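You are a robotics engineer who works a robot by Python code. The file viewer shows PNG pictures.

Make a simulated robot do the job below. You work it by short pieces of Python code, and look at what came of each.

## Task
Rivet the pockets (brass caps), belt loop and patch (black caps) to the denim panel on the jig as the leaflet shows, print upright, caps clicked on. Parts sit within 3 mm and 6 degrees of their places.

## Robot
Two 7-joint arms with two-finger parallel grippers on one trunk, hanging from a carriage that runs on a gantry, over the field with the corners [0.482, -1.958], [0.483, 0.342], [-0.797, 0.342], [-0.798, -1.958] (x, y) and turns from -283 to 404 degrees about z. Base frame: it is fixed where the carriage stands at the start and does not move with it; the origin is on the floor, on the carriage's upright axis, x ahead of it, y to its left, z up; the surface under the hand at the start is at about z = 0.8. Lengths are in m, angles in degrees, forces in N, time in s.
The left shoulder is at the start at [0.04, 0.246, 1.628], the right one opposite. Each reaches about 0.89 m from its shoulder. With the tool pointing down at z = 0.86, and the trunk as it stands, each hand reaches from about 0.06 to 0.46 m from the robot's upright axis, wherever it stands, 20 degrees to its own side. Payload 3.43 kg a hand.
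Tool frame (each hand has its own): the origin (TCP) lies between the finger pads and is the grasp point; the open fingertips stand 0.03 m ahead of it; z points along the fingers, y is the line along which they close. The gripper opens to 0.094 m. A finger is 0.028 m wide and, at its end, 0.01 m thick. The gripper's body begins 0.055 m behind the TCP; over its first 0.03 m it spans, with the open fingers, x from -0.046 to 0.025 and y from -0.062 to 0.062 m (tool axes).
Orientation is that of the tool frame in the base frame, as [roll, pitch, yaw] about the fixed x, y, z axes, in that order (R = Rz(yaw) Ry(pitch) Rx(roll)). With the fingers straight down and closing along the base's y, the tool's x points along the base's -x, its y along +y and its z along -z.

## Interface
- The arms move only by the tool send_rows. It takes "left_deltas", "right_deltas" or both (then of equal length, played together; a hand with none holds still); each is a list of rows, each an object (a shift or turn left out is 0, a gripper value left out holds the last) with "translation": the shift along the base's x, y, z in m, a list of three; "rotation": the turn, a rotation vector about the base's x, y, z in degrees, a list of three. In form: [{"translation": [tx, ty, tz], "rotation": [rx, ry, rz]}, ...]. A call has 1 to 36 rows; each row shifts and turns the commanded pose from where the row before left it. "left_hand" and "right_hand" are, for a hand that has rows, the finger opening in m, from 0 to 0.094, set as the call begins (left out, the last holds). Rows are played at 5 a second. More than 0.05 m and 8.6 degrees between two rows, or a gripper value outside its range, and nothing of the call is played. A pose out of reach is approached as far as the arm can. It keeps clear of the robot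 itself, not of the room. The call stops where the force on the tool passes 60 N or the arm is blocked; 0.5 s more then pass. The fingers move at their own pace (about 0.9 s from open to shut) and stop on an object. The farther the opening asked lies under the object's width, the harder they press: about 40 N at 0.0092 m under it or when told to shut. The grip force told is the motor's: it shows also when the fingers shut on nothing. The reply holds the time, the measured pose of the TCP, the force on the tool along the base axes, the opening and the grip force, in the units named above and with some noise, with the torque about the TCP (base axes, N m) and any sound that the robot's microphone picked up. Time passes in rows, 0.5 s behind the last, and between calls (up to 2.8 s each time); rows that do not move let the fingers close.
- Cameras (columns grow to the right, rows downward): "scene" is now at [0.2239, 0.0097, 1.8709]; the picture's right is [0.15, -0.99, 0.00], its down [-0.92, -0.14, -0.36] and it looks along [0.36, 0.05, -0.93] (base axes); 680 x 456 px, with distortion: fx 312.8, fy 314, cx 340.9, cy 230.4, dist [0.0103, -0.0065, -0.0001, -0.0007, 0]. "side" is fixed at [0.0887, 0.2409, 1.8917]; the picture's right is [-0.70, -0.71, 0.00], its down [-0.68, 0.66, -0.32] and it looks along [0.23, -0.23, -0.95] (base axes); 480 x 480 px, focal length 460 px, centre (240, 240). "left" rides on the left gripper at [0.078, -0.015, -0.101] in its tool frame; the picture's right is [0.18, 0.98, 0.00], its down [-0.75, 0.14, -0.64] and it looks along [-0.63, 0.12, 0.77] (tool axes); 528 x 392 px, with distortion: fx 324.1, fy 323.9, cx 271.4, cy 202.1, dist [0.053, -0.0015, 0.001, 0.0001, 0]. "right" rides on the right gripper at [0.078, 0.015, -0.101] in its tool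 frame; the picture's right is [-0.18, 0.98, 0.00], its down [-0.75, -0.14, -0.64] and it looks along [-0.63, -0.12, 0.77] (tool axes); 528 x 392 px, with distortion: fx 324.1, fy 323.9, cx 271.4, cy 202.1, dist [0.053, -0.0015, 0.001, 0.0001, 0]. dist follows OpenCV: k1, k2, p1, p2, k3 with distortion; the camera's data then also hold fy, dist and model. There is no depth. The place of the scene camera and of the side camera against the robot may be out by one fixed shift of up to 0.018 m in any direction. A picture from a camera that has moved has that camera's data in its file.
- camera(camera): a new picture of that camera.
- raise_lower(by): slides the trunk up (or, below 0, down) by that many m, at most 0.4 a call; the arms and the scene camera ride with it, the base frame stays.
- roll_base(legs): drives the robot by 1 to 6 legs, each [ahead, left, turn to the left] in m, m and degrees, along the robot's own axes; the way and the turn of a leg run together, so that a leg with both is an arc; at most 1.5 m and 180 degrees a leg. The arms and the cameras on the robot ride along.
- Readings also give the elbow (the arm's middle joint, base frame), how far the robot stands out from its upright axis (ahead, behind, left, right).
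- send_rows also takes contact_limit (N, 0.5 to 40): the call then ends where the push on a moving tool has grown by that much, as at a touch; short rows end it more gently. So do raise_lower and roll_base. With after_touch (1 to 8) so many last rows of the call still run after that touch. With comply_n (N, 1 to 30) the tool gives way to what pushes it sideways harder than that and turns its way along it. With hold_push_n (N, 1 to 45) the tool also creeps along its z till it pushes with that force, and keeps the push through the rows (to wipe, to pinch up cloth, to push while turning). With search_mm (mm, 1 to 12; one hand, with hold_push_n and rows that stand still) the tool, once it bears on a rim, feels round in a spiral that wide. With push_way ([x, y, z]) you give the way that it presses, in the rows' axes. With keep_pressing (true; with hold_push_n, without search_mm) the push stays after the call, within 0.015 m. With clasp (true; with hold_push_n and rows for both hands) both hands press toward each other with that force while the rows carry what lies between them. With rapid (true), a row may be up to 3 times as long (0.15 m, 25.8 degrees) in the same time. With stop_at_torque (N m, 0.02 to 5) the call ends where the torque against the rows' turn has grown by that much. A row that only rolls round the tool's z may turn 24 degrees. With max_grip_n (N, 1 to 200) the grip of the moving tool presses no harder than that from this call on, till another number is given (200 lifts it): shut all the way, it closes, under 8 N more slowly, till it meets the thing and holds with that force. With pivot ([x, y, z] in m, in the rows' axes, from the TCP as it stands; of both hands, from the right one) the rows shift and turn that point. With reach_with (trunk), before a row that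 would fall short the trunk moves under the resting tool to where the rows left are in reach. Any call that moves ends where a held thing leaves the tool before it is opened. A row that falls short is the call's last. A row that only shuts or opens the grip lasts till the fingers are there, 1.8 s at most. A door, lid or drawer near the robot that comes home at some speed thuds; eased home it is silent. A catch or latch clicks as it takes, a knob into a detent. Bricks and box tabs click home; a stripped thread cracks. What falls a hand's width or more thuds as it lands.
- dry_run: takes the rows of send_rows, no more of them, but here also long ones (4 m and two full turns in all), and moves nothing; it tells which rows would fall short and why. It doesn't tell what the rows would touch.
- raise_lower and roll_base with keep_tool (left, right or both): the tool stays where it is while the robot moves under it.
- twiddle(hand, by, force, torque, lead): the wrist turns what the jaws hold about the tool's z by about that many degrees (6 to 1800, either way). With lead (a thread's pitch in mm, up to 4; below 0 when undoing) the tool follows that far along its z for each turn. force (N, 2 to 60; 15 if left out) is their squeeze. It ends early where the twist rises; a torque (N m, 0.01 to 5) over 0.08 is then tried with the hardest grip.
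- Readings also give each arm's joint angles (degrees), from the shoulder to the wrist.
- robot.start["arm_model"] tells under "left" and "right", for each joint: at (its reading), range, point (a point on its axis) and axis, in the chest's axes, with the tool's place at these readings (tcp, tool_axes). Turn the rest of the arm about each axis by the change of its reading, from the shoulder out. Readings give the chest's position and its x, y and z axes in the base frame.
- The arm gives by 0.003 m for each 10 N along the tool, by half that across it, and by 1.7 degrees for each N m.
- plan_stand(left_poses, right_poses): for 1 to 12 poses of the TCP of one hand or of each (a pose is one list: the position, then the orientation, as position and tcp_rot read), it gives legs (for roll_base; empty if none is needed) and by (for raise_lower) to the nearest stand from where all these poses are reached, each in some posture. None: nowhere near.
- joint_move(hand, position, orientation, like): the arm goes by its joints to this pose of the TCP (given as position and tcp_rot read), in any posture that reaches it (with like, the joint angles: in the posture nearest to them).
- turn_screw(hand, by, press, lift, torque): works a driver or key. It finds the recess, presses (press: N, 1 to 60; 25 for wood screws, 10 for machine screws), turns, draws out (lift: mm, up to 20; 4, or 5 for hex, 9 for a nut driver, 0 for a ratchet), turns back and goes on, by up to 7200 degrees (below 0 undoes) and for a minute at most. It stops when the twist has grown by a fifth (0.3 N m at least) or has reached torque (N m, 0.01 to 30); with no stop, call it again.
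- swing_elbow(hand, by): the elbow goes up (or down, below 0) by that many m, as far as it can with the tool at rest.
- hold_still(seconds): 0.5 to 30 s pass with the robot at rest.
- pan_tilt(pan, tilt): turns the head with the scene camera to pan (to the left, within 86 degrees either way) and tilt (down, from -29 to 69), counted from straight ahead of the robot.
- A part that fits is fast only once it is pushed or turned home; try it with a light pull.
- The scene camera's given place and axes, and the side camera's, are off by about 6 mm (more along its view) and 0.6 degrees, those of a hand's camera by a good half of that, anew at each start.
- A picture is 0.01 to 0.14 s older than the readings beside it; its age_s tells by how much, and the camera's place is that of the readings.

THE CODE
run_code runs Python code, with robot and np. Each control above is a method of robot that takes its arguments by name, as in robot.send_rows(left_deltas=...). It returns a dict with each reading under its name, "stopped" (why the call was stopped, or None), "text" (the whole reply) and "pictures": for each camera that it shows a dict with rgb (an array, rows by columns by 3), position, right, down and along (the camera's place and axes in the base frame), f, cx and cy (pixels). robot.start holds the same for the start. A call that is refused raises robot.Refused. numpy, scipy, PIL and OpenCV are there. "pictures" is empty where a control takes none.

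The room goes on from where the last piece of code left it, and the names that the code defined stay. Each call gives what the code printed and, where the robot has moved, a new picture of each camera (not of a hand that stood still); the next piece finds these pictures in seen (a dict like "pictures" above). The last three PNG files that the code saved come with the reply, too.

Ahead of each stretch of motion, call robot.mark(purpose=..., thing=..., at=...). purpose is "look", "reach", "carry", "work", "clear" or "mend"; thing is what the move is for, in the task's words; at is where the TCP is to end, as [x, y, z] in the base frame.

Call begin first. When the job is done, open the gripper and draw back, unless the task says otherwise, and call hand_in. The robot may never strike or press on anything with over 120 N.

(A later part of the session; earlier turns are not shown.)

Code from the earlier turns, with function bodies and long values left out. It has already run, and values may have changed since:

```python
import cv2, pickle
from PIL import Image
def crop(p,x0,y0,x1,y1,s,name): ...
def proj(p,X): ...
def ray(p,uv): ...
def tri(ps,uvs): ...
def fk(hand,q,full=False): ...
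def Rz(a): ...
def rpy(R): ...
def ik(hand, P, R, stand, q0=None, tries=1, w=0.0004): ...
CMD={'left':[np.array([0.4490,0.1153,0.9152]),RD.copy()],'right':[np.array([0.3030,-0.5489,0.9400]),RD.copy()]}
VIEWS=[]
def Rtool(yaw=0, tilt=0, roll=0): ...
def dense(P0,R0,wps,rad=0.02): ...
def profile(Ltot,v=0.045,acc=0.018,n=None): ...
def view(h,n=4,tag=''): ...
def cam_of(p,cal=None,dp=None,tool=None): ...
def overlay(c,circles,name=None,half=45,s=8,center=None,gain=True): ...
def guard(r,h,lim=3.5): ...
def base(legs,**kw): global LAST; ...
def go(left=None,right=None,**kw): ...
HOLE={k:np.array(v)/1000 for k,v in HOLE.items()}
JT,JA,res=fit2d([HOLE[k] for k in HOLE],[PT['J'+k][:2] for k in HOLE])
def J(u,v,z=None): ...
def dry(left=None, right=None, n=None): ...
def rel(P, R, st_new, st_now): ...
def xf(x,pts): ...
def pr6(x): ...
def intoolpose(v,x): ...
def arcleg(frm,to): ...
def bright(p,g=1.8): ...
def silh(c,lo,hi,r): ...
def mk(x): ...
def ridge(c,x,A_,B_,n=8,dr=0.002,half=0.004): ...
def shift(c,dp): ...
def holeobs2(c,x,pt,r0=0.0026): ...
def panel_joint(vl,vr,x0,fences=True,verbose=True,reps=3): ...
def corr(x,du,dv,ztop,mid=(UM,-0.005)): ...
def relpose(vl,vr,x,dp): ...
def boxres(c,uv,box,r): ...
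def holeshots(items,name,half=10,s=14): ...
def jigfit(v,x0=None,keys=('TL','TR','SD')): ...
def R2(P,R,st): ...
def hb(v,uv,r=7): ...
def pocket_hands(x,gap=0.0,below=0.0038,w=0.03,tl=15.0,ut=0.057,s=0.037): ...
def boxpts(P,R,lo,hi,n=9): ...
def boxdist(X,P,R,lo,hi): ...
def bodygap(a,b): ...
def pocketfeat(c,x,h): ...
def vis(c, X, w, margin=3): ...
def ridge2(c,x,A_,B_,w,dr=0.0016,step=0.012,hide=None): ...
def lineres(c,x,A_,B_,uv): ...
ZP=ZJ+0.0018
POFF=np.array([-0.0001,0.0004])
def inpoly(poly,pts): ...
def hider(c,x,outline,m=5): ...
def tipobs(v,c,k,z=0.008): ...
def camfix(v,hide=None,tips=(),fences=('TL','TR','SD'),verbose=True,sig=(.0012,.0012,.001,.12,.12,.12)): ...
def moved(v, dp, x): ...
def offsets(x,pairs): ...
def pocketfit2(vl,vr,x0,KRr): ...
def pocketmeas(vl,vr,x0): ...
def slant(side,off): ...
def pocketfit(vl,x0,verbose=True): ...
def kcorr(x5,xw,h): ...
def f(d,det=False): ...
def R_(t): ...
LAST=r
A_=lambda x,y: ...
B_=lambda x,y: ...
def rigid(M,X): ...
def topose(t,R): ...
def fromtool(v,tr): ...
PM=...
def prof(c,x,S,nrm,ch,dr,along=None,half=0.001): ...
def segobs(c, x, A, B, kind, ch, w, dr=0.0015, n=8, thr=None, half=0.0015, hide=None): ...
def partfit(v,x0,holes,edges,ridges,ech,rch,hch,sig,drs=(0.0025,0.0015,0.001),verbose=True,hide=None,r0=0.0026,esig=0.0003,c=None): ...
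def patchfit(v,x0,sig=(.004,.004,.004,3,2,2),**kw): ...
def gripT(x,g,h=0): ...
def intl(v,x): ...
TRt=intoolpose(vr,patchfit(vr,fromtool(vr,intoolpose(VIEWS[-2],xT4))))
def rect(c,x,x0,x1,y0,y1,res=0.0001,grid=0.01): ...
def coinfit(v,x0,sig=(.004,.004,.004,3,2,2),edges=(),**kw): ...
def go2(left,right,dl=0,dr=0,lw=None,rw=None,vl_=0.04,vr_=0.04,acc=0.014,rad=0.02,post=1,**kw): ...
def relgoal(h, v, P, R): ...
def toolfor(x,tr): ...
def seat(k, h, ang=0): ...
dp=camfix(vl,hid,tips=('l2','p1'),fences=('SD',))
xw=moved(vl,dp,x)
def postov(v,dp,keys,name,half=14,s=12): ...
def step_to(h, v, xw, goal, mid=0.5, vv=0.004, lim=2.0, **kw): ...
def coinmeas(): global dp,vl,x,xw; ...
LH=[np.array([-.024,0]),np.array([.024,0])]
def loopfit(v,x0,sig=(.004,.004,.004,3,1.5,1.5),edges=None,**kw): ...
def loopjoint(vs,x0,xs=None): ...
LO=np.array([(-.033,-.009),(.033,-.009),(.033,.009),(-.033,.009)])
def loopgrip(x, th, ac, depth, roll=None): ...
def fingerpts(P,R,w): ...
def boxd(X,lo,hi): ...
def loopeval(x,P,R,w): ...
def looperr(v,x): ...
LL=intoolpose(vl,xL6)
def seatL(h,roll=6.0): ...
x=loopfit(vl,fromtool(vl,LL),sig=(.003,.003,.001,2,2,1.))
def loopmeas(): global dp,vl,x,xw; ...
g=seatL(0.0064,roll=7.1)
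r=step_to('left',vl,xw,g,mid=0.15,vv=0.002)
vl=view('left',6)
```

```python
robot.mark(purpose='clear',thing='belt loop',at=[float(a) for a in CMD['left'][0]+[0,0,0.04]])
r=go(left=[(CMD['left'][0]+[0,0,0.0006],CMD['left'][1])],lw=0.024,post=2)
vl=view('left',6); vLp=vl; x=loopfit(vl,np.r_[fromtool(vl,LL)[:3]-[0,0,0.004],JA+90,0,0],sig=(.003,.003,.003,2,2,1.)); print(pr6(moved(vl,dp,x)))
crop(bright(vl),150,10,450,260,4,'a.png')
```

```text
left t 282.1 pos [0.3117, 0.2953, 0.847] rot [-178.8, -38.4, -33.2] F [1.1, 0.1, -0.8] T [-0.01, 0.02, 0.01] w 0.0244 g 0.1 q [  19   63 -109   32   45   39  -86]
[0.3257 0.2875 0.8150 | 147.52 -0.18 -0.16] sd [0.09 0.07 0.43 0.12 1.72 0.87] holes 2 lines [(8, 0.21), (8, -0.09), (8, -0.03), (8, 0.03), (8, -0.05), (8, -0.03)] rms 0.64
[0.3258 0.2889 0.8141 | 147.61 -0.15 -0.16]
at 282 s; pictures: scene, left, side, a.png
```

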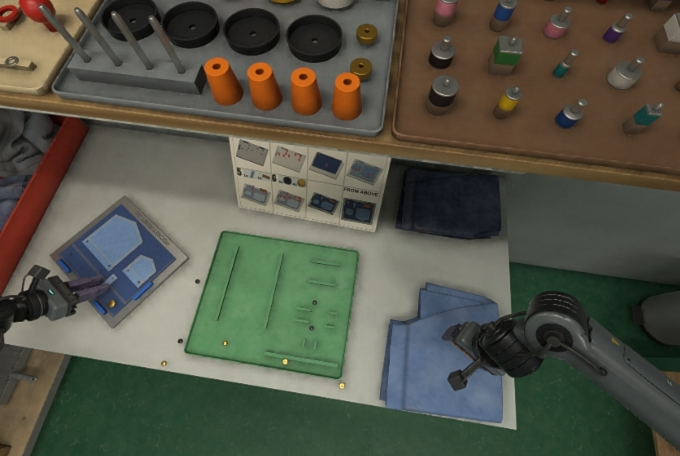

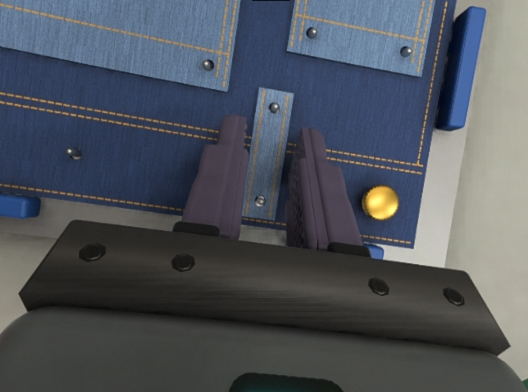

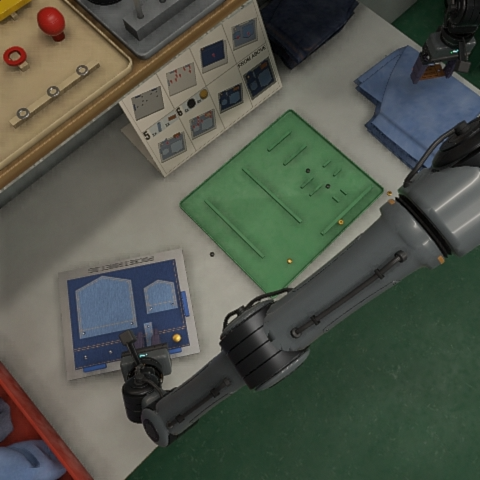

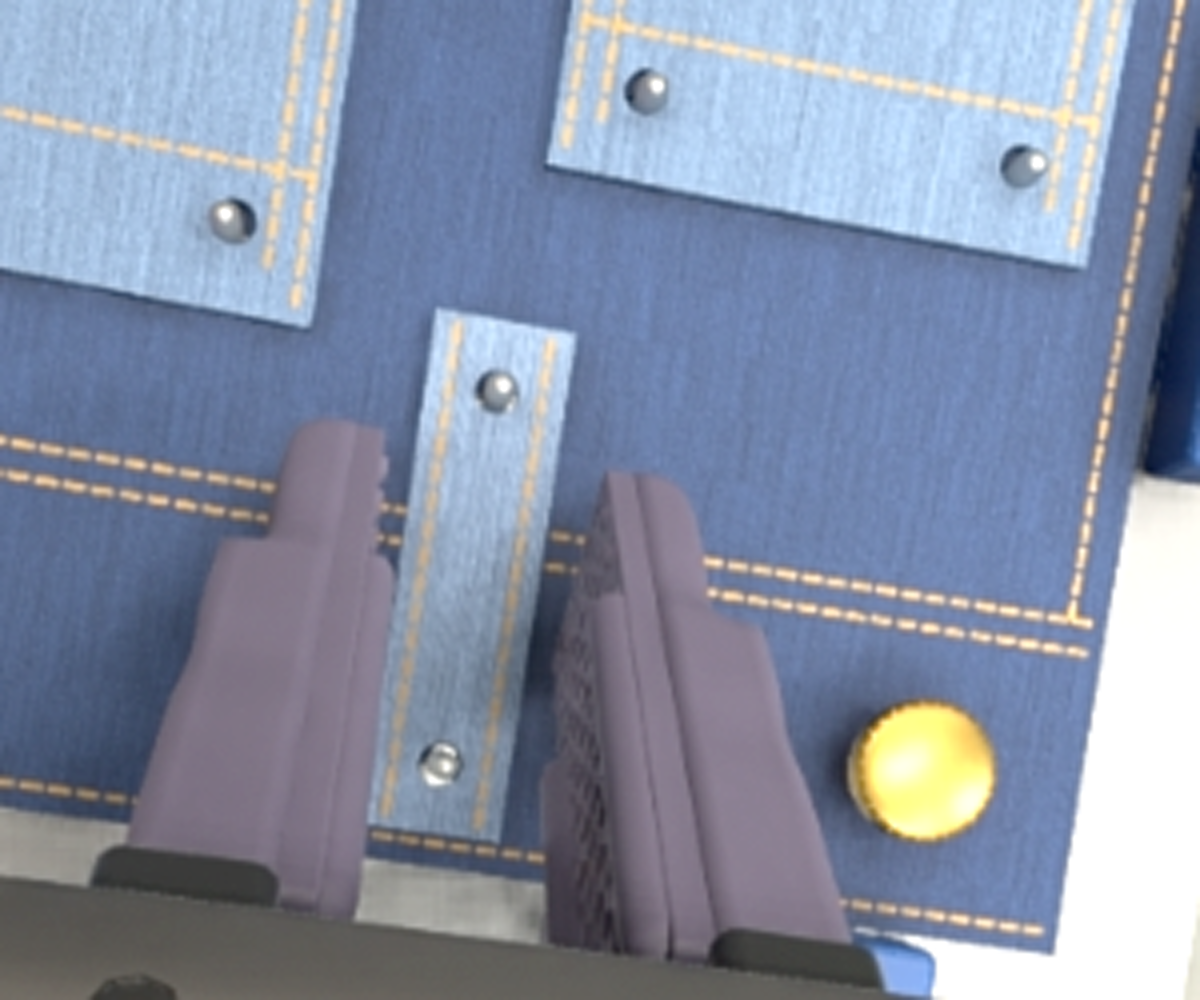

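```python
MIDT=(HOLE['t1']+HOLE['t2'])/2
def seatT(h): return np.r_[J(*(MIDT+POFF),ZP+h),JA,0,0]
Pj,Rj=toolfor(seatT(0.003),TRt); print(Pj,rpy(Rj)); qR=np.array(LAST['right_joint angles']); print(qR,LAST['right_elbow'])
for St in [(0.025,0.335,0,1.433),(0.025,0.335,10,1.433),(0.025,0.335,20,1.433),(0.025,0.28,15,1.433),(0.025,0.335,-15,1.433)]:
    for q0 in (qR,[50,0,-100,70,-65,-30,-140],[20,0,-40,70,-50,-70,150]):
        q_,e,m=ik('right',Pj,Rj,St,q0); print(St,q_.round(),round(e,4),round(m),(Rz(St[2])@fk('right',q_,True)[2][3]+[St[0],St[1],St[3]]).round(2))
CAPS={'blk0':(0.3736,0.050,.801),'blk1':(0.2164,0.046,.801),'br0':(0.159,0.069,.801),'br1':(0.228,-0.073,.804),'blk2':(0.362,-0.281,.804),'blk3':(0.296,-0.286,.804),'br2':(0.208,-0.236,.804),'br3':(0.1745,-0.387,.801)}
tiles=[]
for k,X in CAPS.items():
    X=np.array(X)+[0,0,0.003]; L=[]
    for v in VIEWS:
        c=cam_of(v); d=np.linalg.norm(c['position']-X)
        if (X-c['position'])@c['along']>0.05 and vis(c,X,v['w'],14)[0]:
            uv=proj(c,X)[0]
            if 18<uv[0]<510 and 18<uv[1]<370: L.append((d,v['id'],np.degrees(np.arcsin((c['position']-X)[2]/d))))
    L.sort(); row=[]
    for d,i,el in (L[:3]+sorted(L[3:10],key=lambda t:t[2])[:3]):
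        im=overlay(cam_of(VIEWS[i]),[],center=proj(cam_of(VIEWS[i]),X)[0],half=22,s=4); cv2.putText(im,'%s v%d d%.2f e%d'%(k,i,d,el),(2,12),0,0.42,(255,0,0),1); row.append(im)
    while len(row)<6: row.append(np.zeros((176,176,3),np.uint8))
    tiles.append(np.hstack(row))
Image.fromarray(np.vstack(tiles[:4])).save('a.png'); Image.fromarray(np.vstack(tiles[4:])).save('b.png')
```

```text
[0.36776847 0.4039284  0.84304994] [-1.79015371e+02  6.69885112e-02  1.47378370e+02]
[ 25.9  57.4 -59.7 120.1 -80.  -39.7 172. ] [0.1625, -0.8931, 1.2566]
(0.025, 0.335, 0, 1.433) [ 29.  -3. -62.  62. -68. -64. 157.] 0.0 15 [0.24 0.13 1.14]
(0.025, 0.335, 0, 1.433) [  62.   -9. -119.   66.  -58.  -15. -160.] 0.0 12 [0.35 0.17 1.26]
(0.025, 0.335, 0, 1.433) [ 12.  -5. -44.  71. -37. -83. 114.] 0.0 18 [0.16 0.14 1.11]
(0.025, 0.335, 10, 1.433) [ 22.   4. -51.  71. -72. -70. 161.] 0.0 11 [0.25 0.13 1.13]
(0.025, 0.335, 10, 1.433) [  63.    1. -118.   75.  -57.  -18. -152.] 0.0 20 [0.4  0.17 1.27]
(0.025, 0.335, 10, 1.433) [  6.  -0. -37.  80. -36. -85. 114.] 0.0 23 [0.16 0.13 1.1 ]
(0.025, 0.335, 20, 1.433) [  6.   5. -30.  82. -63. -82. 145.] 0.0001 21 [0.21 0.13 1.1 ]
(0.025, 0.335, 20, 1.433) [  62.   12. -115.   83.  -57.  -23. -147.] 0.0 25 [0.44 0.17 1.26]
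(0.025, 0.335, 20, 1.433) [  0.   3. -28.  87. -39. -85. 119.] 0.0 26 [0.18 0.12 1.09]
(0.025, 0.28, 15, 1.433) [ 16.  -2. -41.  70. -55. -79. 142.] 0.0 21 [0.23 0.11 1.11]
(0.025, 0.28, 15, 1.433) [  62.   -2. -116.   69.  -58.  -17. -150.] 0.0 21 [0.4  0.17 1.26]
(0.025, 0.28, 15, 1.433) [ 10.  -3. -38.  74. -36. -83. 121.] 0.0 20 [0.2  0.11 1.11]
(0.025, 0.335, -15, 1.433) [ 34. -16. -74.  47. -63. -57. 148.] 0.0 7 [0.21 0.16 1.18]
(0.025, 0.335, -15, 1.433) [  58.  -23. -121.   52.  -59.  -13. -172.] 0.0053 0 [0.28 0.17 1.26]
(0.025, 0.335, -15, 1.433) [ 15. -14. -55.  61. -23. -81.  95.] 0.0 9 [0.12 0.16 1.13]
at 282 s; pictures: a.png, b.png
```

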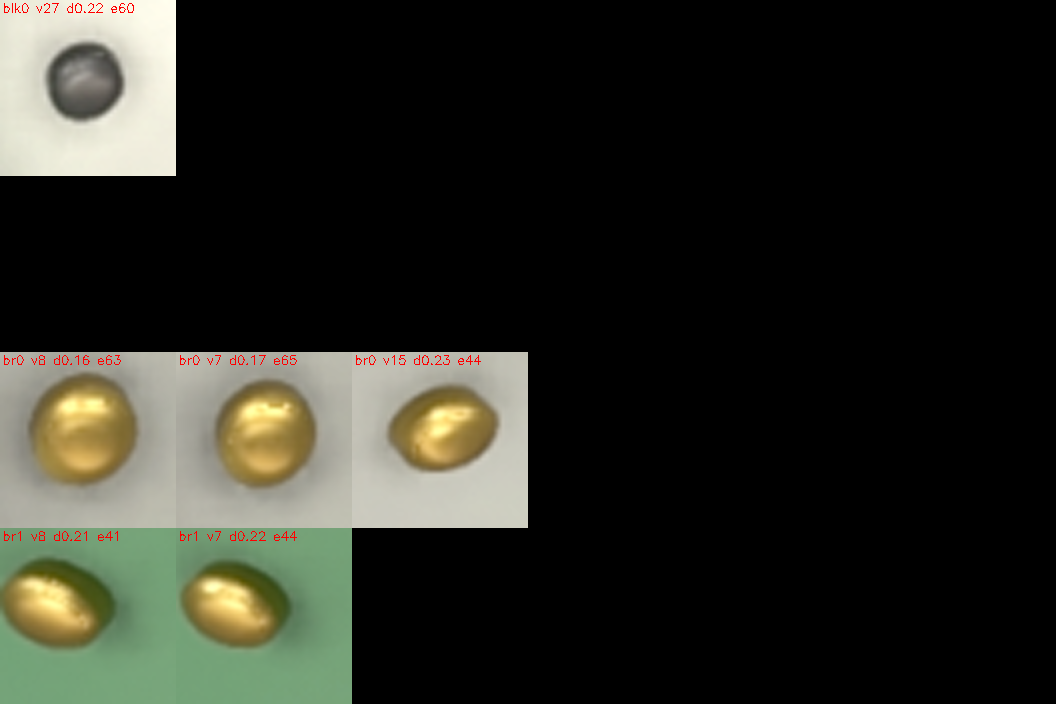

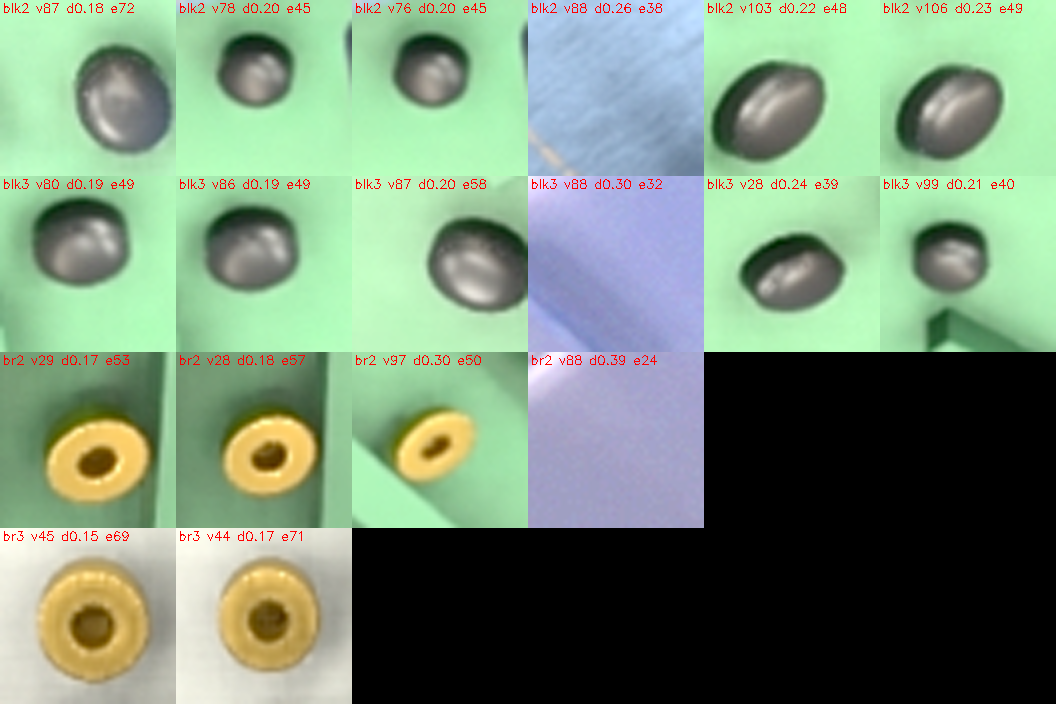

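```python
ST0=np.array(LAST['robot x, y, heading']); ST2=np.array([0.025,0.32,5.0])
Pj,Rj=toolfor(seatT(0.003),TRt)
print(dry(right=[rel(Pj+[0,-0.01,0.075],Rj,ST2,ST0),rel(Pj,Rj,ST2,ST0)]))
P0,R0=CMD['left']
wl=[(P0+[0,0,0.035],R0),(np.array([0.30,0.13,0.99]),Rtool(-130,-12)),(np.array([0.27,-0.07,1.04]),Rtool(-55))]
wr=[rel(Pj+[0,-0.01,0.075],Rj,ST2,ST0)]; print(wr[0][0],rel(wl[-1][0],wl[-1][1],ST0,ST2)[0])
robot.mark(purpose='carry',thing='patch',at=[float(a) for a in Pj])
r=go2(wl,wr,vl_=0.045,vr_=0.025,acc=0.01,dr=4); guard(r,'left'); guard(r,'right'); print(r['left_elbow'],r['right_elbow'],r['chest position'])
```

```text
right hand would fall short: row 1, 2 (row 1: joint 5, 7 at its end (1 is at the shoulder); short by 0.306 m and 6.0 degrees; another posture of the arm reaches the last pose; with reach_with the robot looks for a place from which the rows are in reach)
[ 0.37057615 -0.33136486  0.91804994] [0.24260464 0.64445018 1.04      ]
Traceback (most recent call last):
  File "code126", line 9, in <module>
    r=go2(wl,wr,vl_=0.045,vr_=0.025,acc=0.01,dr=4); guard(r,'left'); guard(r,'right'); print(r['left_elbow'],r['right_elbow'],r['chest position'])
  File "code103", line 8, in go2
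    if 'every row is in reach' not in d or 'fall short' in d: raise Halt(d)
                                                              ^^^^^^^^^^^^^
Halt: right hand would fall short: row 6, 7, 8, 9, 10, 11, 12, 13, 14, 15, 16, 17, 18 (row 6: joint 5, 7 at its end (1 is at the shoulder); short by 0.007 m and 0.0 degrees; another posture of the arm reaches the last pose; with reach_with the robot looks for a place from which the rows are in reach)
at 282 s; pictures: scene, side
```

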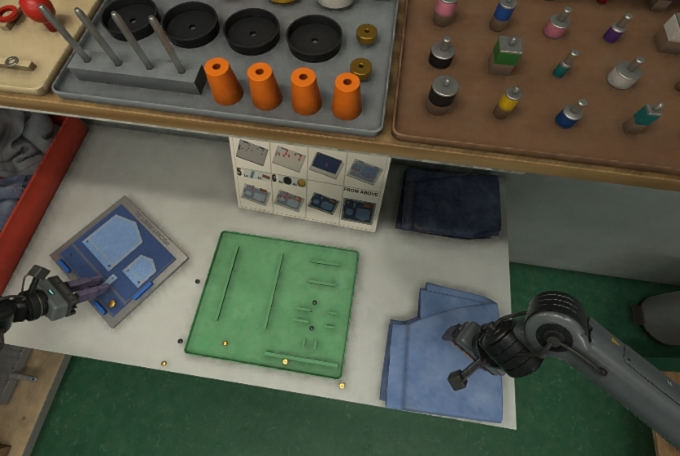

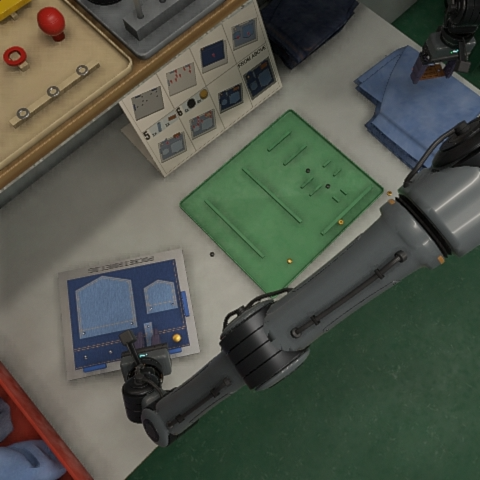

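```python
Pe,Re=rel(Pj+[0,-0.01,0.075],Rj,ST2,ST0); PR,RR=CMD['right']
wr=[(PR+(Pe-PR)*f+[0,0,0.015*np.sin(np.pi*f)],Rz(360*f)@(RR if f<0.5 else Re)) for f in (0.25,0.5,0.75,1.0)]
at,L=dense(PR,RR,wr,0.02); print(L,len(profile(L,0.066,0.014)))
r=go2(wl,wr,vl_=0.04,vr_=0.068,acc=0.014,rapid=True); guard(r,'left'); guard(r,'right'); print(r['left_elbow'],r['right_elbow'],r['chest position'])
vr=view('right',4); x=patchfit(vr,fromtool(vr,TRt)); print(intl(vr,x))
```

```text
1.9939639193320386 35
left t 289.8 pos [0.2679, -0.0694, 1.04] rot [180.0, -0.2, 125.0] F [0.3, -0.5, -0.3] T [-0.02, 0.0, -0.04] w 0.0244 g 0.1 q [  70   74 -101  139  -73  -26   97]
right t 289.8 pos [0.3709, -0.3341, 0.9167] rot [-179.1, 0.3, 142.1] F [-0.2, 0.8, -0.8] T [0.0, 0.02, -0.03] w 0.0753 g 10.8 q [  78   -6 -125   85  -56   -9 -140]
[0.1795, 0.1895, 1.3894] [0.3855, -0.5631, 1.3491] [0.0212, -0.373, 1.4337]
[0.3797 -0.3422 0.8895 | 51.81 -0.03 0.90] sd [0.12 0.12 0.23 0.24 0.25 0.38] holes 2 lines [(2, 0.32), (2, 0.08), (7, -0.53), (8, 0.0), (8, 0.0), (8, 0.08), (8, 0.04)] rms 2.49
(array([-12.35,   0.05,  27.23]), array([-0.05,  0.28,  0.21]))
at 290 s; pictures: scene, right, left, side
```

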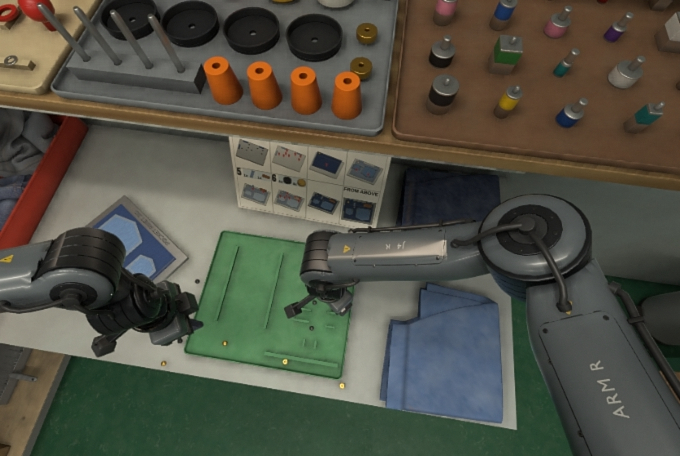

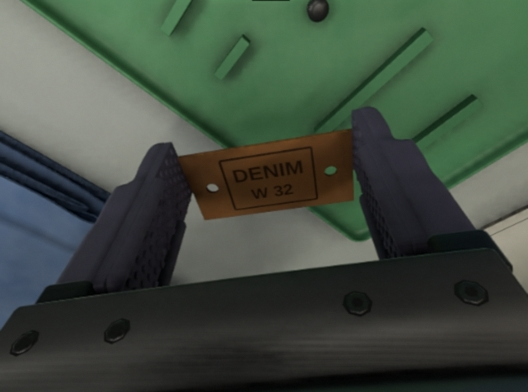

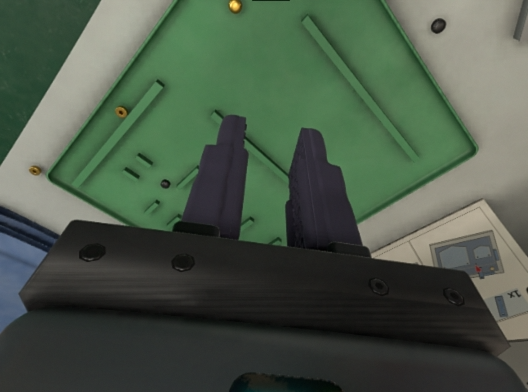

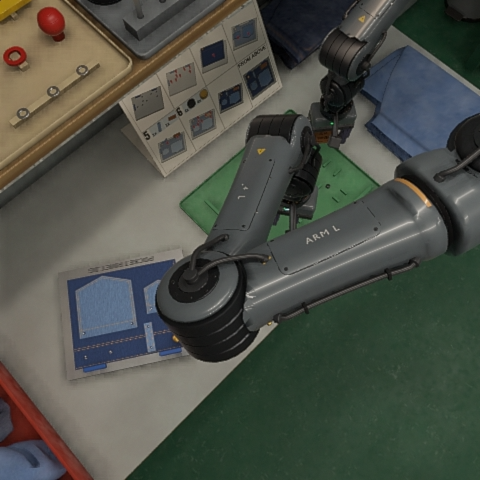

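```python
SC={}
def scan(o,name,d=0):
    if isinstance(o,dict):
        if 'rgb' in o and getattr(o['rgb'],'shape',(0,))[:2]==(456,680): SC[name]=o
        elif d<3:
            for k,v in o.items():
                if isinstance(v,(dict,list)): scan(v,name+'.'+str(k),d+1)
    elif isinstance(o,list) and d<3 and len(o)<200:
        for i,v in enumerate(o):
            if isinstance(v,dict): scan(v,name+'.%d'%i,d+1)
for k,v in list(globals().items()):
    if not k.startswith('__') and k!='SC': scan(v,k)
scan(robot.start,'start')
for k,v in SC.items(): print(k,np.round(v['position'],3),np.round(v['along'],2))
```

```text
seen.scene [ 0.246 -0.365  1.676] [ 0.36  0.05 -0.93]
sc0 [0.224 0.01  1.871] [ 0.36  0.05 -0.93]
sc1 [0.224 0.01  1.671] [ 0.36  0.05 -0.93]
sc2 [0.224 0.01  1.671] [ 0.36  0.05 -0.93]
cs.0 [ 0.261 -0.283  1.665] [ 0.35  0.05 -0.93]
cs.1 [0.232 0.006 1.662] [ 0.35  0.05 -0.93]
sc3 [0.224 0.01  1.671] [ 0.36  0.05 -0.93]
sc4 [0.224 0.01  1.671] [ 0.36  0.05 -0.93]
sc5 [ 0.253 -0.28   1.672] [ 0.36  0.05 -0.93]
sc6 [ 0.253 -0.28   1.675] [ 0.36  0.05 -0.93]
start.pictures.scene [0.224 0.01  1.871] [ 0.36  0.05 -0.93]
at 290 s; pictures: none, as the robot has not moved
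```

```python
ims=[cv2.resize(bright(SC[k])['rgb'][60:456,0:220],None,fx=2,fy=2,interpolation=cv2.INTER_CUBIC) for k in ('sc0','sc1','sc5')]
Image.fromarray(np.hstack(ims)).save('a.png')
```

```text
at 290 s; pictures: a.png
```

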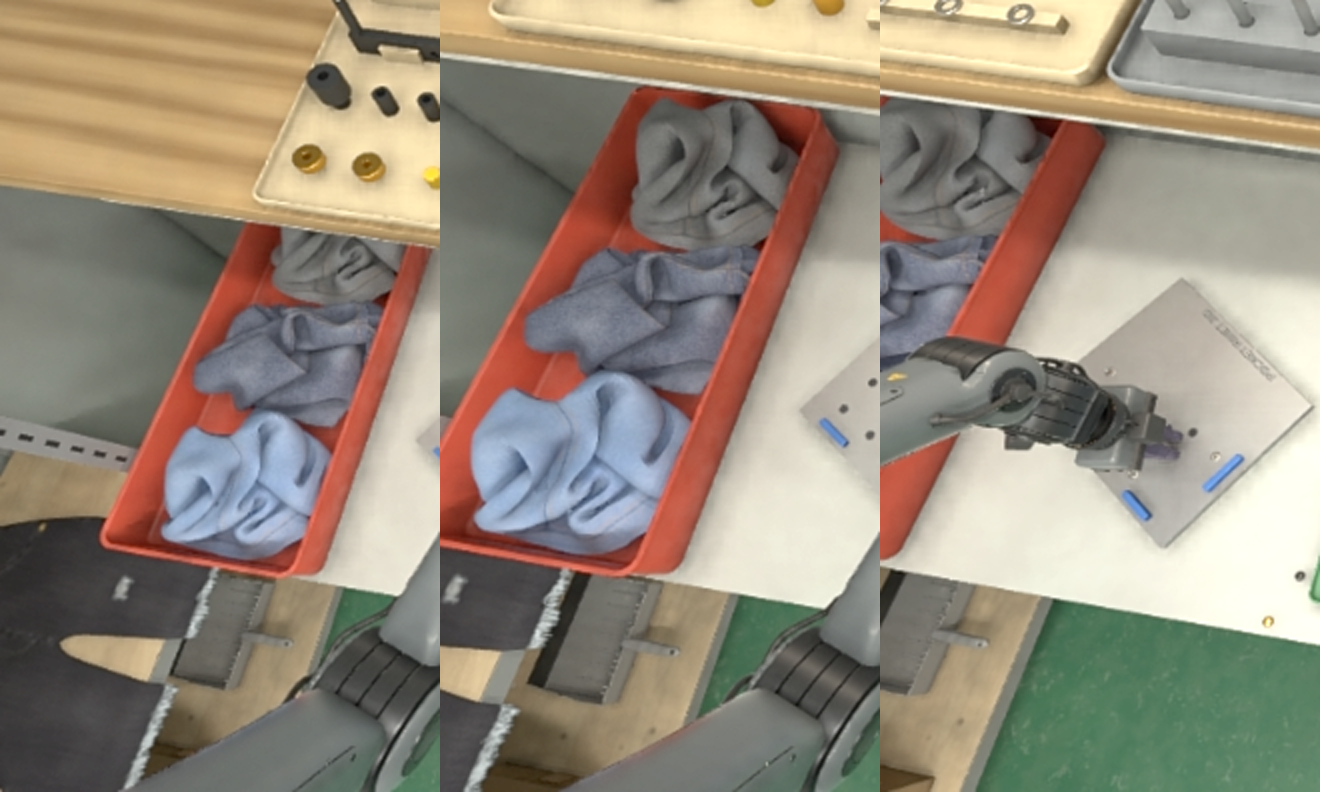

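```python
c0=SC['sc0']; c1=SC['sc1']; c2=dict(c1); c2['position']=np.array([0.2345,0.332,1.673])
print('tag',tri([c0,c1,c2],[np.array([61.,354]),np.array([7.,354]),np.array([97.,389])]))
for c,uv in ((c0,[(2,276),(13,279),(26,282),(38,285),(50,287),(61,290)]),(c2,[(9,274),(33,281),(55,287)])):
    d=ray(c,uv); h=np.linalg.norm(d[:,:2],axis=1); print(np.degrees(np.arctan2(d[:,1],d[:,0])).round(1),(d[:,2]/h).round(3),np.diff(d[:,2]/h).round(3))
print('cloth',tri([c0,c1],[np.array([237/2,60+506/2]),np.array([(585-440)/2,60+510/2])]))
print('fray',tri([c0,c1],[np.array([172/2,60+688/2]),np.array([(513-440)/2,60+705/2])]))
```

```text
tag (array([0.05908928, 0.99636678, 0.67043301]), [array([-2.6,  3.3]), array([-4.9,  3.9]), array([ 7.2, -8.7])])
[86.8 86.8 86.8 86.9 86.8 86.9] [-0.894 -0.927 -0.969 -1.011 -1.055 -1.101] [-0.034 -0.042 -0.042 -0.044 -0.046]
[86.2 86.4 86.6] [-0.909 -0.989 -1.073] [-0.08  -0.084]
cloth (array([0.22135052, 0.80959754, 0.71944432]), [array([-0.5,  4.2]), array([ 0.7, -5. ])])
fray (array([-0.08220723,  0.89344868,  0.5868181 ]), [array([ 0.1, -0.5]), array([-0.1,  0.6])])
at 290 s; pictures: none, as the robot has not moved
```

```python
B=[]
for c,uv in ((c0,[(78,166),(112,190)]),(c1,[(0,122),(60,160)]),(c2,[(60,137),(160,198)]),(SC['sc5'],[])):
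    if uv: d=ray(c,uv); b=np.degrees(np.arctan2(d[:,1],d[:,0])); print(c['position'].round(3),b.round(1)); B.append(b.mean())
for i in (0,1):
    A=np.array([[np.cos(np.radians(B[i])),-np.cos(np.radians(B[2]))],[np.sin(np.radians(B[i])),-np.sin(np.radians(B[2]))]]); t=np.linalg.solve(A,c2['position'][:2]-c0['position'][:2]); print(c0['position'][:2]+t[0]*A[:,0])
for v in VIEWS:
    c=cam_of(v)
    for X in ([0.28,0.95,1.0],[0.28,1.2,0.9]):
        if (np.array(X)-c['position'])@c['along']>0.05:
            uv=proj(c,X)[0]
            if 0<uv[0]<528 and 0<uv[1]<230 and c['position'][1]>0.1: print(v['id'],X,uv.round())
```

```text
[0.224 0.01  1.871] [65.2 65.2]
[0.224 0.01  1.671] [66.5 66.1]
[0.234 0.332 1.673] [63.1 60.2]
[1.19790089 2.11841891]
[0.93591208 1.63261724]
at 290 s; pictures: none, as the robot has not moved
```

```python
ST2=np.array([0.018,0.315,1.0])
r=base([arcleg(np.array(LAST['robot x, y, heading']),ST2)]); print(r['left_elbow'],r['right_elbow'])
vr=view('right',6); x=patchfit(vr,fromtool(vr,TRt),sig=(.002,.002,.001,1,1,1)); print(intl(vr,x))
crop(bright(vr),0,0,528,392,2,'a.png')
```

```text
left t 293.6 pos [0.2681, 0.615, 1.0395] rot [-179.9, -0.3, 125.5] F [0.2, 0.1, 0.0] T [0.03, 0.03, 0.0] w 0.0244 g 0.0 q [  70   74 -101  139  -73  -26   97]
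right t 293.6 pos [0.3697, 0.3519, 0.9174] rot [-179.1, 0.5, 142.5] F [-0.1, 0.7, -0.3] T [0.03, 0.03, -0.02] w 0.0753 g 11.3 q [  78   -6 -125   85  -56   -9 -140]
[0.02, 0.3109, -0.0] [0.0223, 0.3107, 1.4339]
[0.174, 0.8724, 1.3873] [0.3886, 0.1247, 1.3475]
[0.3797 0.3439 0.8896 | 52.40 -0.17 0.56] sd [0.11 0.12 0.22 0.21 0.23 0.33] holes 2 lines [(8, 0.3), (2, 0.57), (4, -0.26), (3, 0.42), (8, -0.09), (8, -0.06), (8, 0.03), (8, -0.05)] rms 0.83
(array([-1.250e+01,  2.000e-02,  2.749e+01]), array([-0.36,  0.26,  0.06]))
at 294 s; pictures: scene, right, left, side, a.png
```

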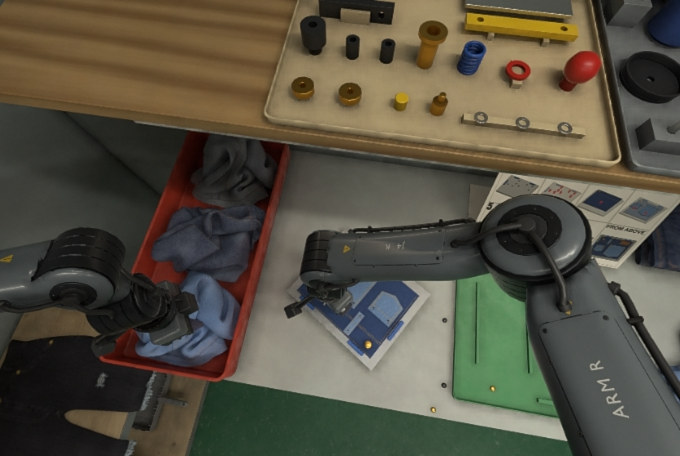

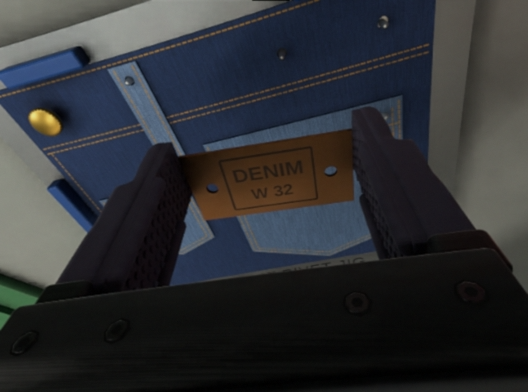

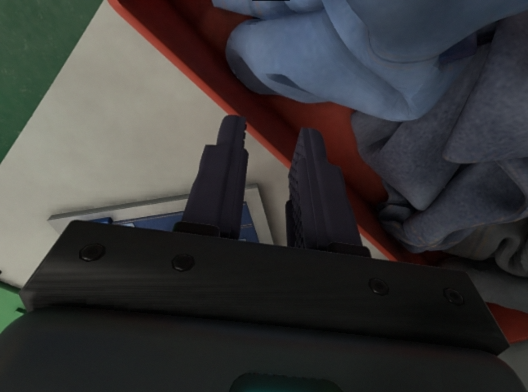

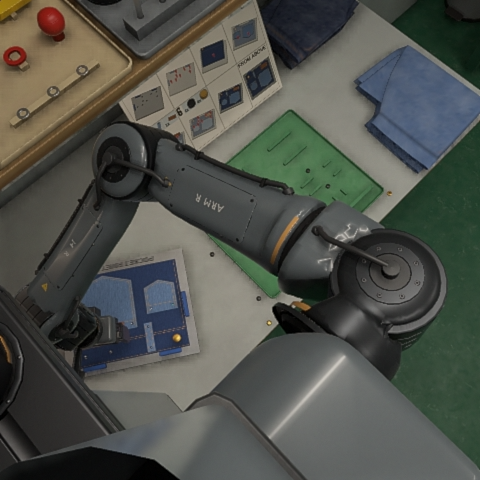

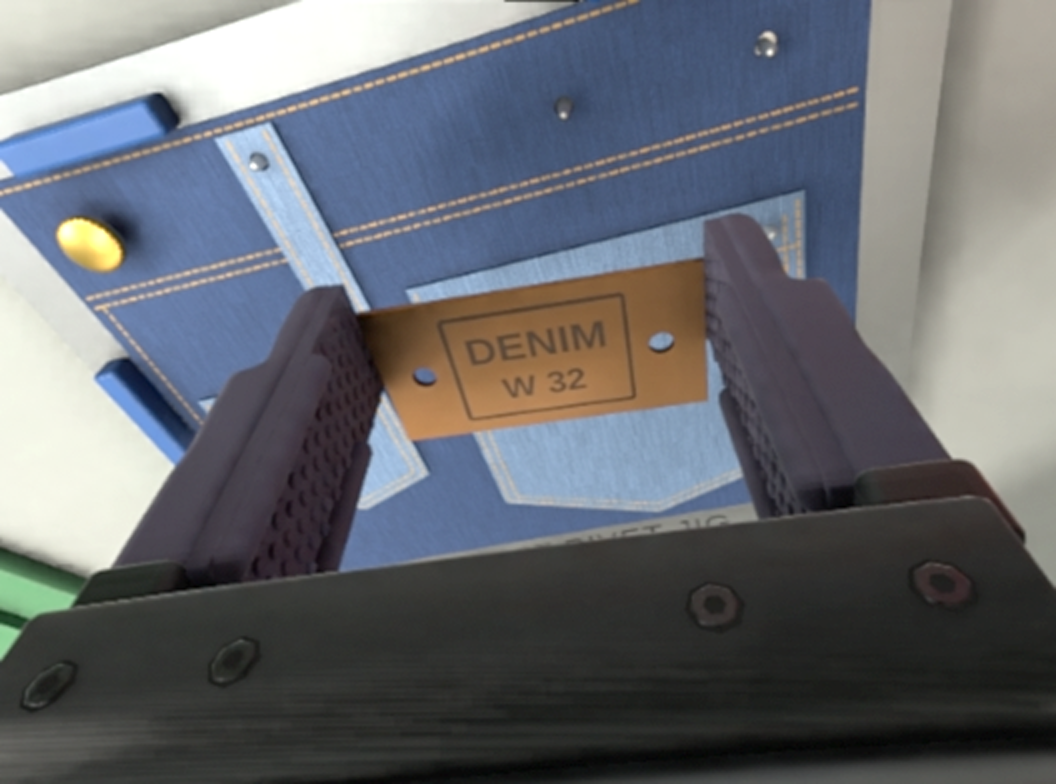

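```python
TO=np.array([PM[k] for k in ('cDt','cMt','cMb','cDb')])
TRt=intoolpose(vr,x); print(intl(vr,x))
dp=camfix(vr,hider(cam_of(vr),x,TO),tips=('l1','t1','t2'),fences=('TL',)); postov(vr,dp,('l1','t1','t2'),'b.png')
Pj,Rj=toolfor(seatT(0.020),TRt); P0,R0=CMD['right']
r=go(right=[(Pj+[0,-0.003,0.015],Rj),(Pj,Rj)],v=0.018,acc=0.005,post=1); guard(r,'right'); print(r['right_elbow'])
def patchmeas(tips=('p2',),fences=('TR',),show=('p1','p2','t1','t2')):
    global vr,x,dp,xw
    vr=view('right',6); x=fromtool(vr,TRt); dp=camfix(vr,hider(cam_of(vr),x,TO),tips=tips,fences=fences)
    xw=moved(vr,dp,x); print(pr6(xw))
    for h,k in zip((PM['hD'],PM['hM']),('t1','t2')): print('  ',k,np.round(Rz(-JA)@(xf(xw,h)[0]-J(*(HOLE[k]+POFF),ZP))*1000,1))
    postov(vr,dp,show,'a.png')
patchmeas(tips=('l1',),show=('l1','p2','t1','t2')); crop(bright(vr),0,0,528,392,2,'c.png')
```

```text
(array([-1.250e+01,  2.000e-02,  2.749e+01]), array([-0.36,  0.26,  0.06]))
camfix right [ 0.41  0.93  0.09  0.02 -0.39 -0.16] [(13, 0.2), (20, 0.1), (20, 0.1), (4, 0.2), (74, 1.3), (2, 0.3), (2, 0.5), (2, 0.7)]
right t 295.8 pos [0.3695, 0.4052, 0.8597] rot [-179.4, 0.2, 147.4] F [0.1, -0.1, 0.6] T [0.0, 0.03, -0.01] w 0.0753 g 10.5 q [  66  -14 -124   65  -57  -10 -154]
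[0.3479, 0.1749, 1.2874]
camfix right [-0.12  0.05  0.28  0.06 -0.04 -0.45] [(13, 0.8), (3, 0.1), (2, 0.1), (29, -0.0), (2, 0.2)]
[0.3793 0.3979 0.8318 | 56.81 0.01 0.11]
   t1 [ 1.6 -0.3 19.1]
   t2 [ 1.6 -0.9 19. ]
at 296 s; pictures: scene, right, side, b.png, a.png, c.png
```

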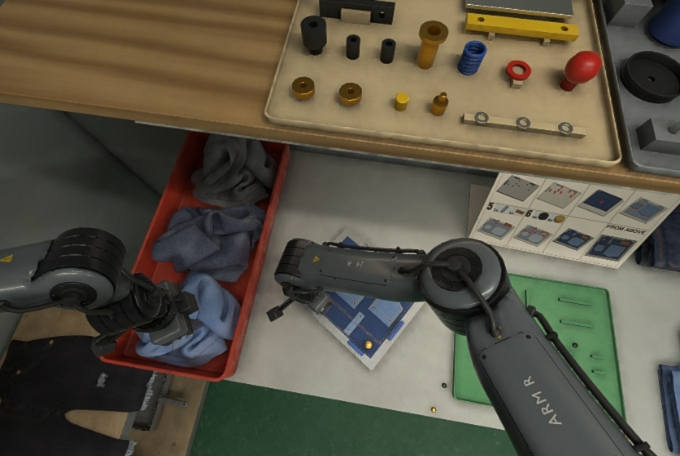

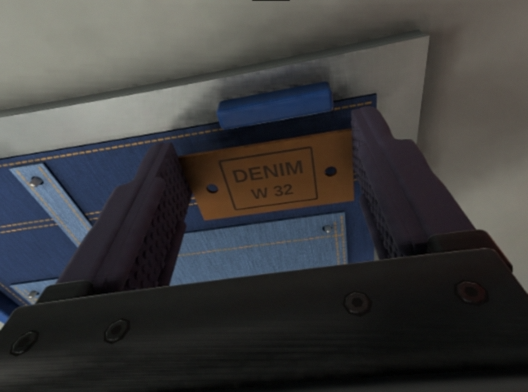

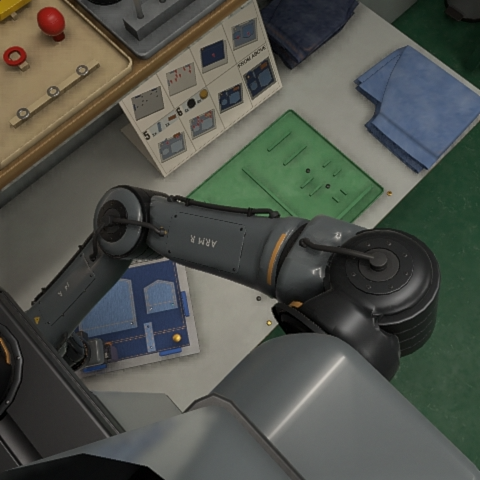

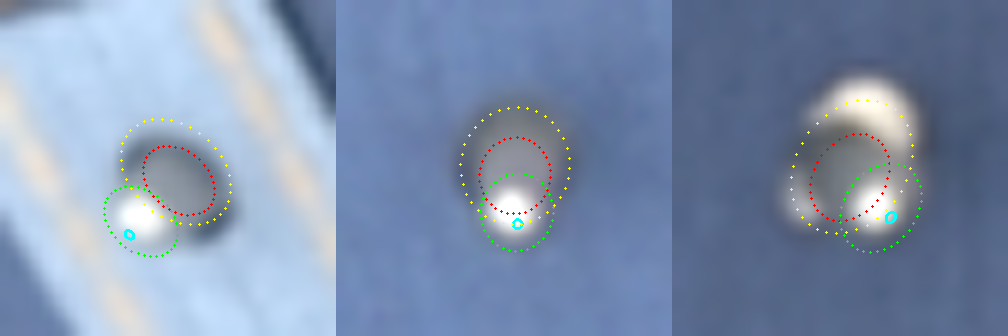

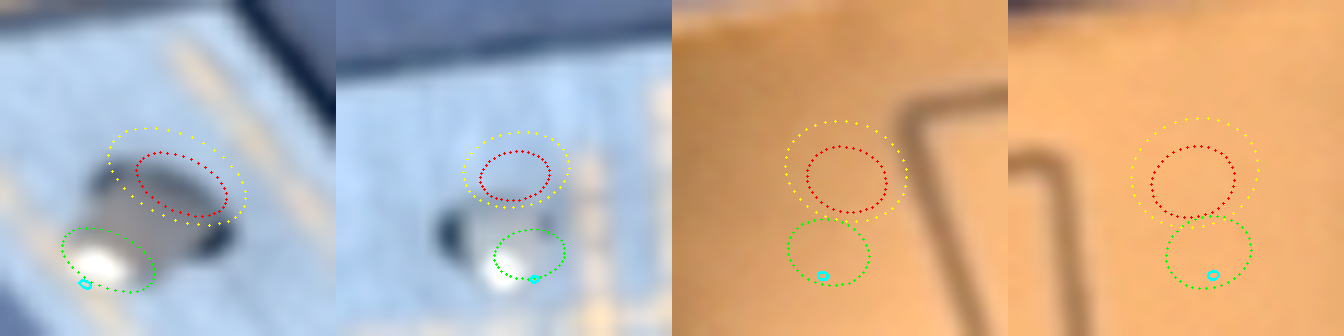

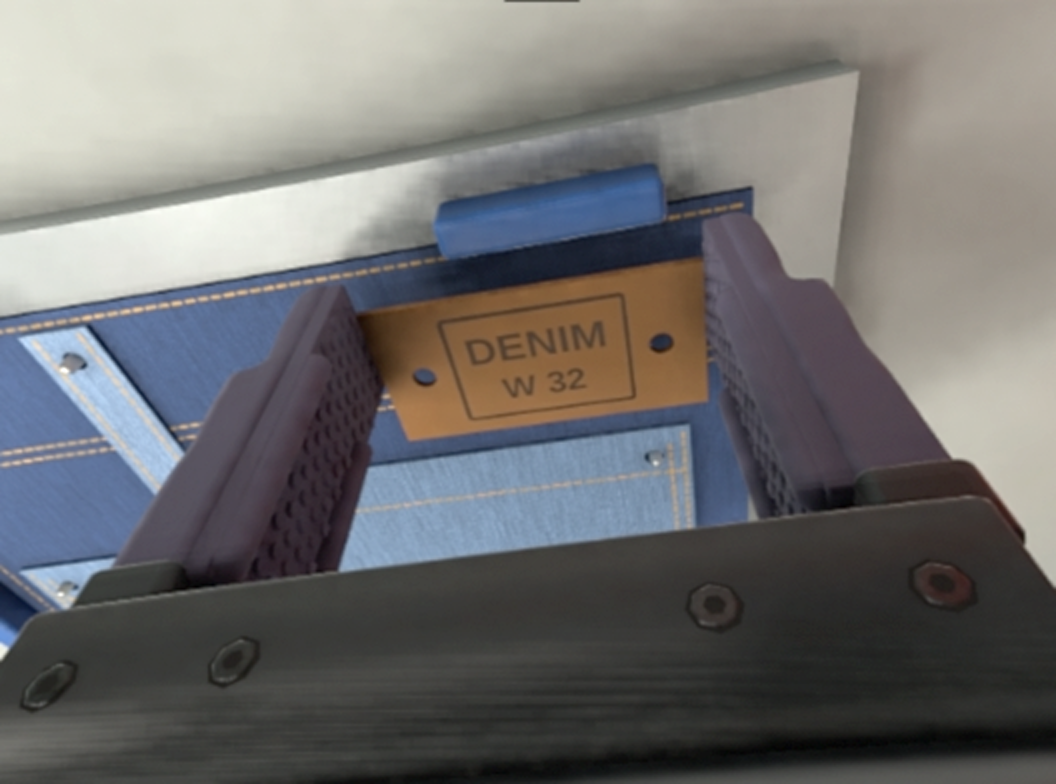

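```python
def patchmeas(new=True,tips=('l1','p2'),show=('l1','p2','t1','t2')):
    global vr,x,dp,xw
    if new: vr=view('right',8)
    x=fromtool(vr,TRt); dp=camfix(vr,hider(cam_of(vr),x,TO),tips=tips,fences=('TR',),sig=(.0015,.0015,.001,.25,.25,.4))
    xw=moved(vr,dp,x); print(pr6(xw))
    for h,k in zip((PM['hD'],PM['hM']),('t1','t2')): print('  ',k,np.round(Rz(-JA)@(xf(xw,h)[0]-J(*(HOLE[k]+POFF),ZP))*1000,1))
    postov(vr,dp,show,'a.png')
patchmeas(False)
g=seatT(0.0108)
r=step_to('right',vr,xw,g); print(r.get('right_mean force'))
patchmeas(); crop(bright(vr),140,60,440,260,4,'c.png')
```

```text
camfix right [-0.07  0.25  0.5   0.05 -0.06 -0.5 ] [(13, 0.8), (3, 0.2), (2, 0.1), (30, -0.1), (2, 0.3), (2, 0.7)]
[0.3794 0.3981 0.8320 | 56.76 0.00 0.11]
   t1 [ 1.8 -0.2 19.3]
   t2 [ 1.8 -0.8 19.2]
right t 297.3 pos [0.3674, 0.4032, 0.8513] rot [-179.8, -0.1, 148.3] F [0.1, -0.8, 0.2] T [-0.01, -0.02, 0.0] w 0.0753 g 10.8 q [  66  -14 -124   64  -55  -10 -156]
[0.09, 0.0, 0.31]
camfix right [ 0.35  0.76  0.4   0.18 -0.12 -0.37] [(10, 0.5), (2, 0.2), (2, 0.1), (53, -0.1), (2, 0.5), (2, 0.5)]
[0.3786 0.3964 0.8248 | 57.84 0.39 -0.37]
   t1 [-0.1 -1.  11.9]
   t2 [-0.1 -0.6 12.2]
at 297 s; pictures: scene, right, side, a.png, c.png
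```

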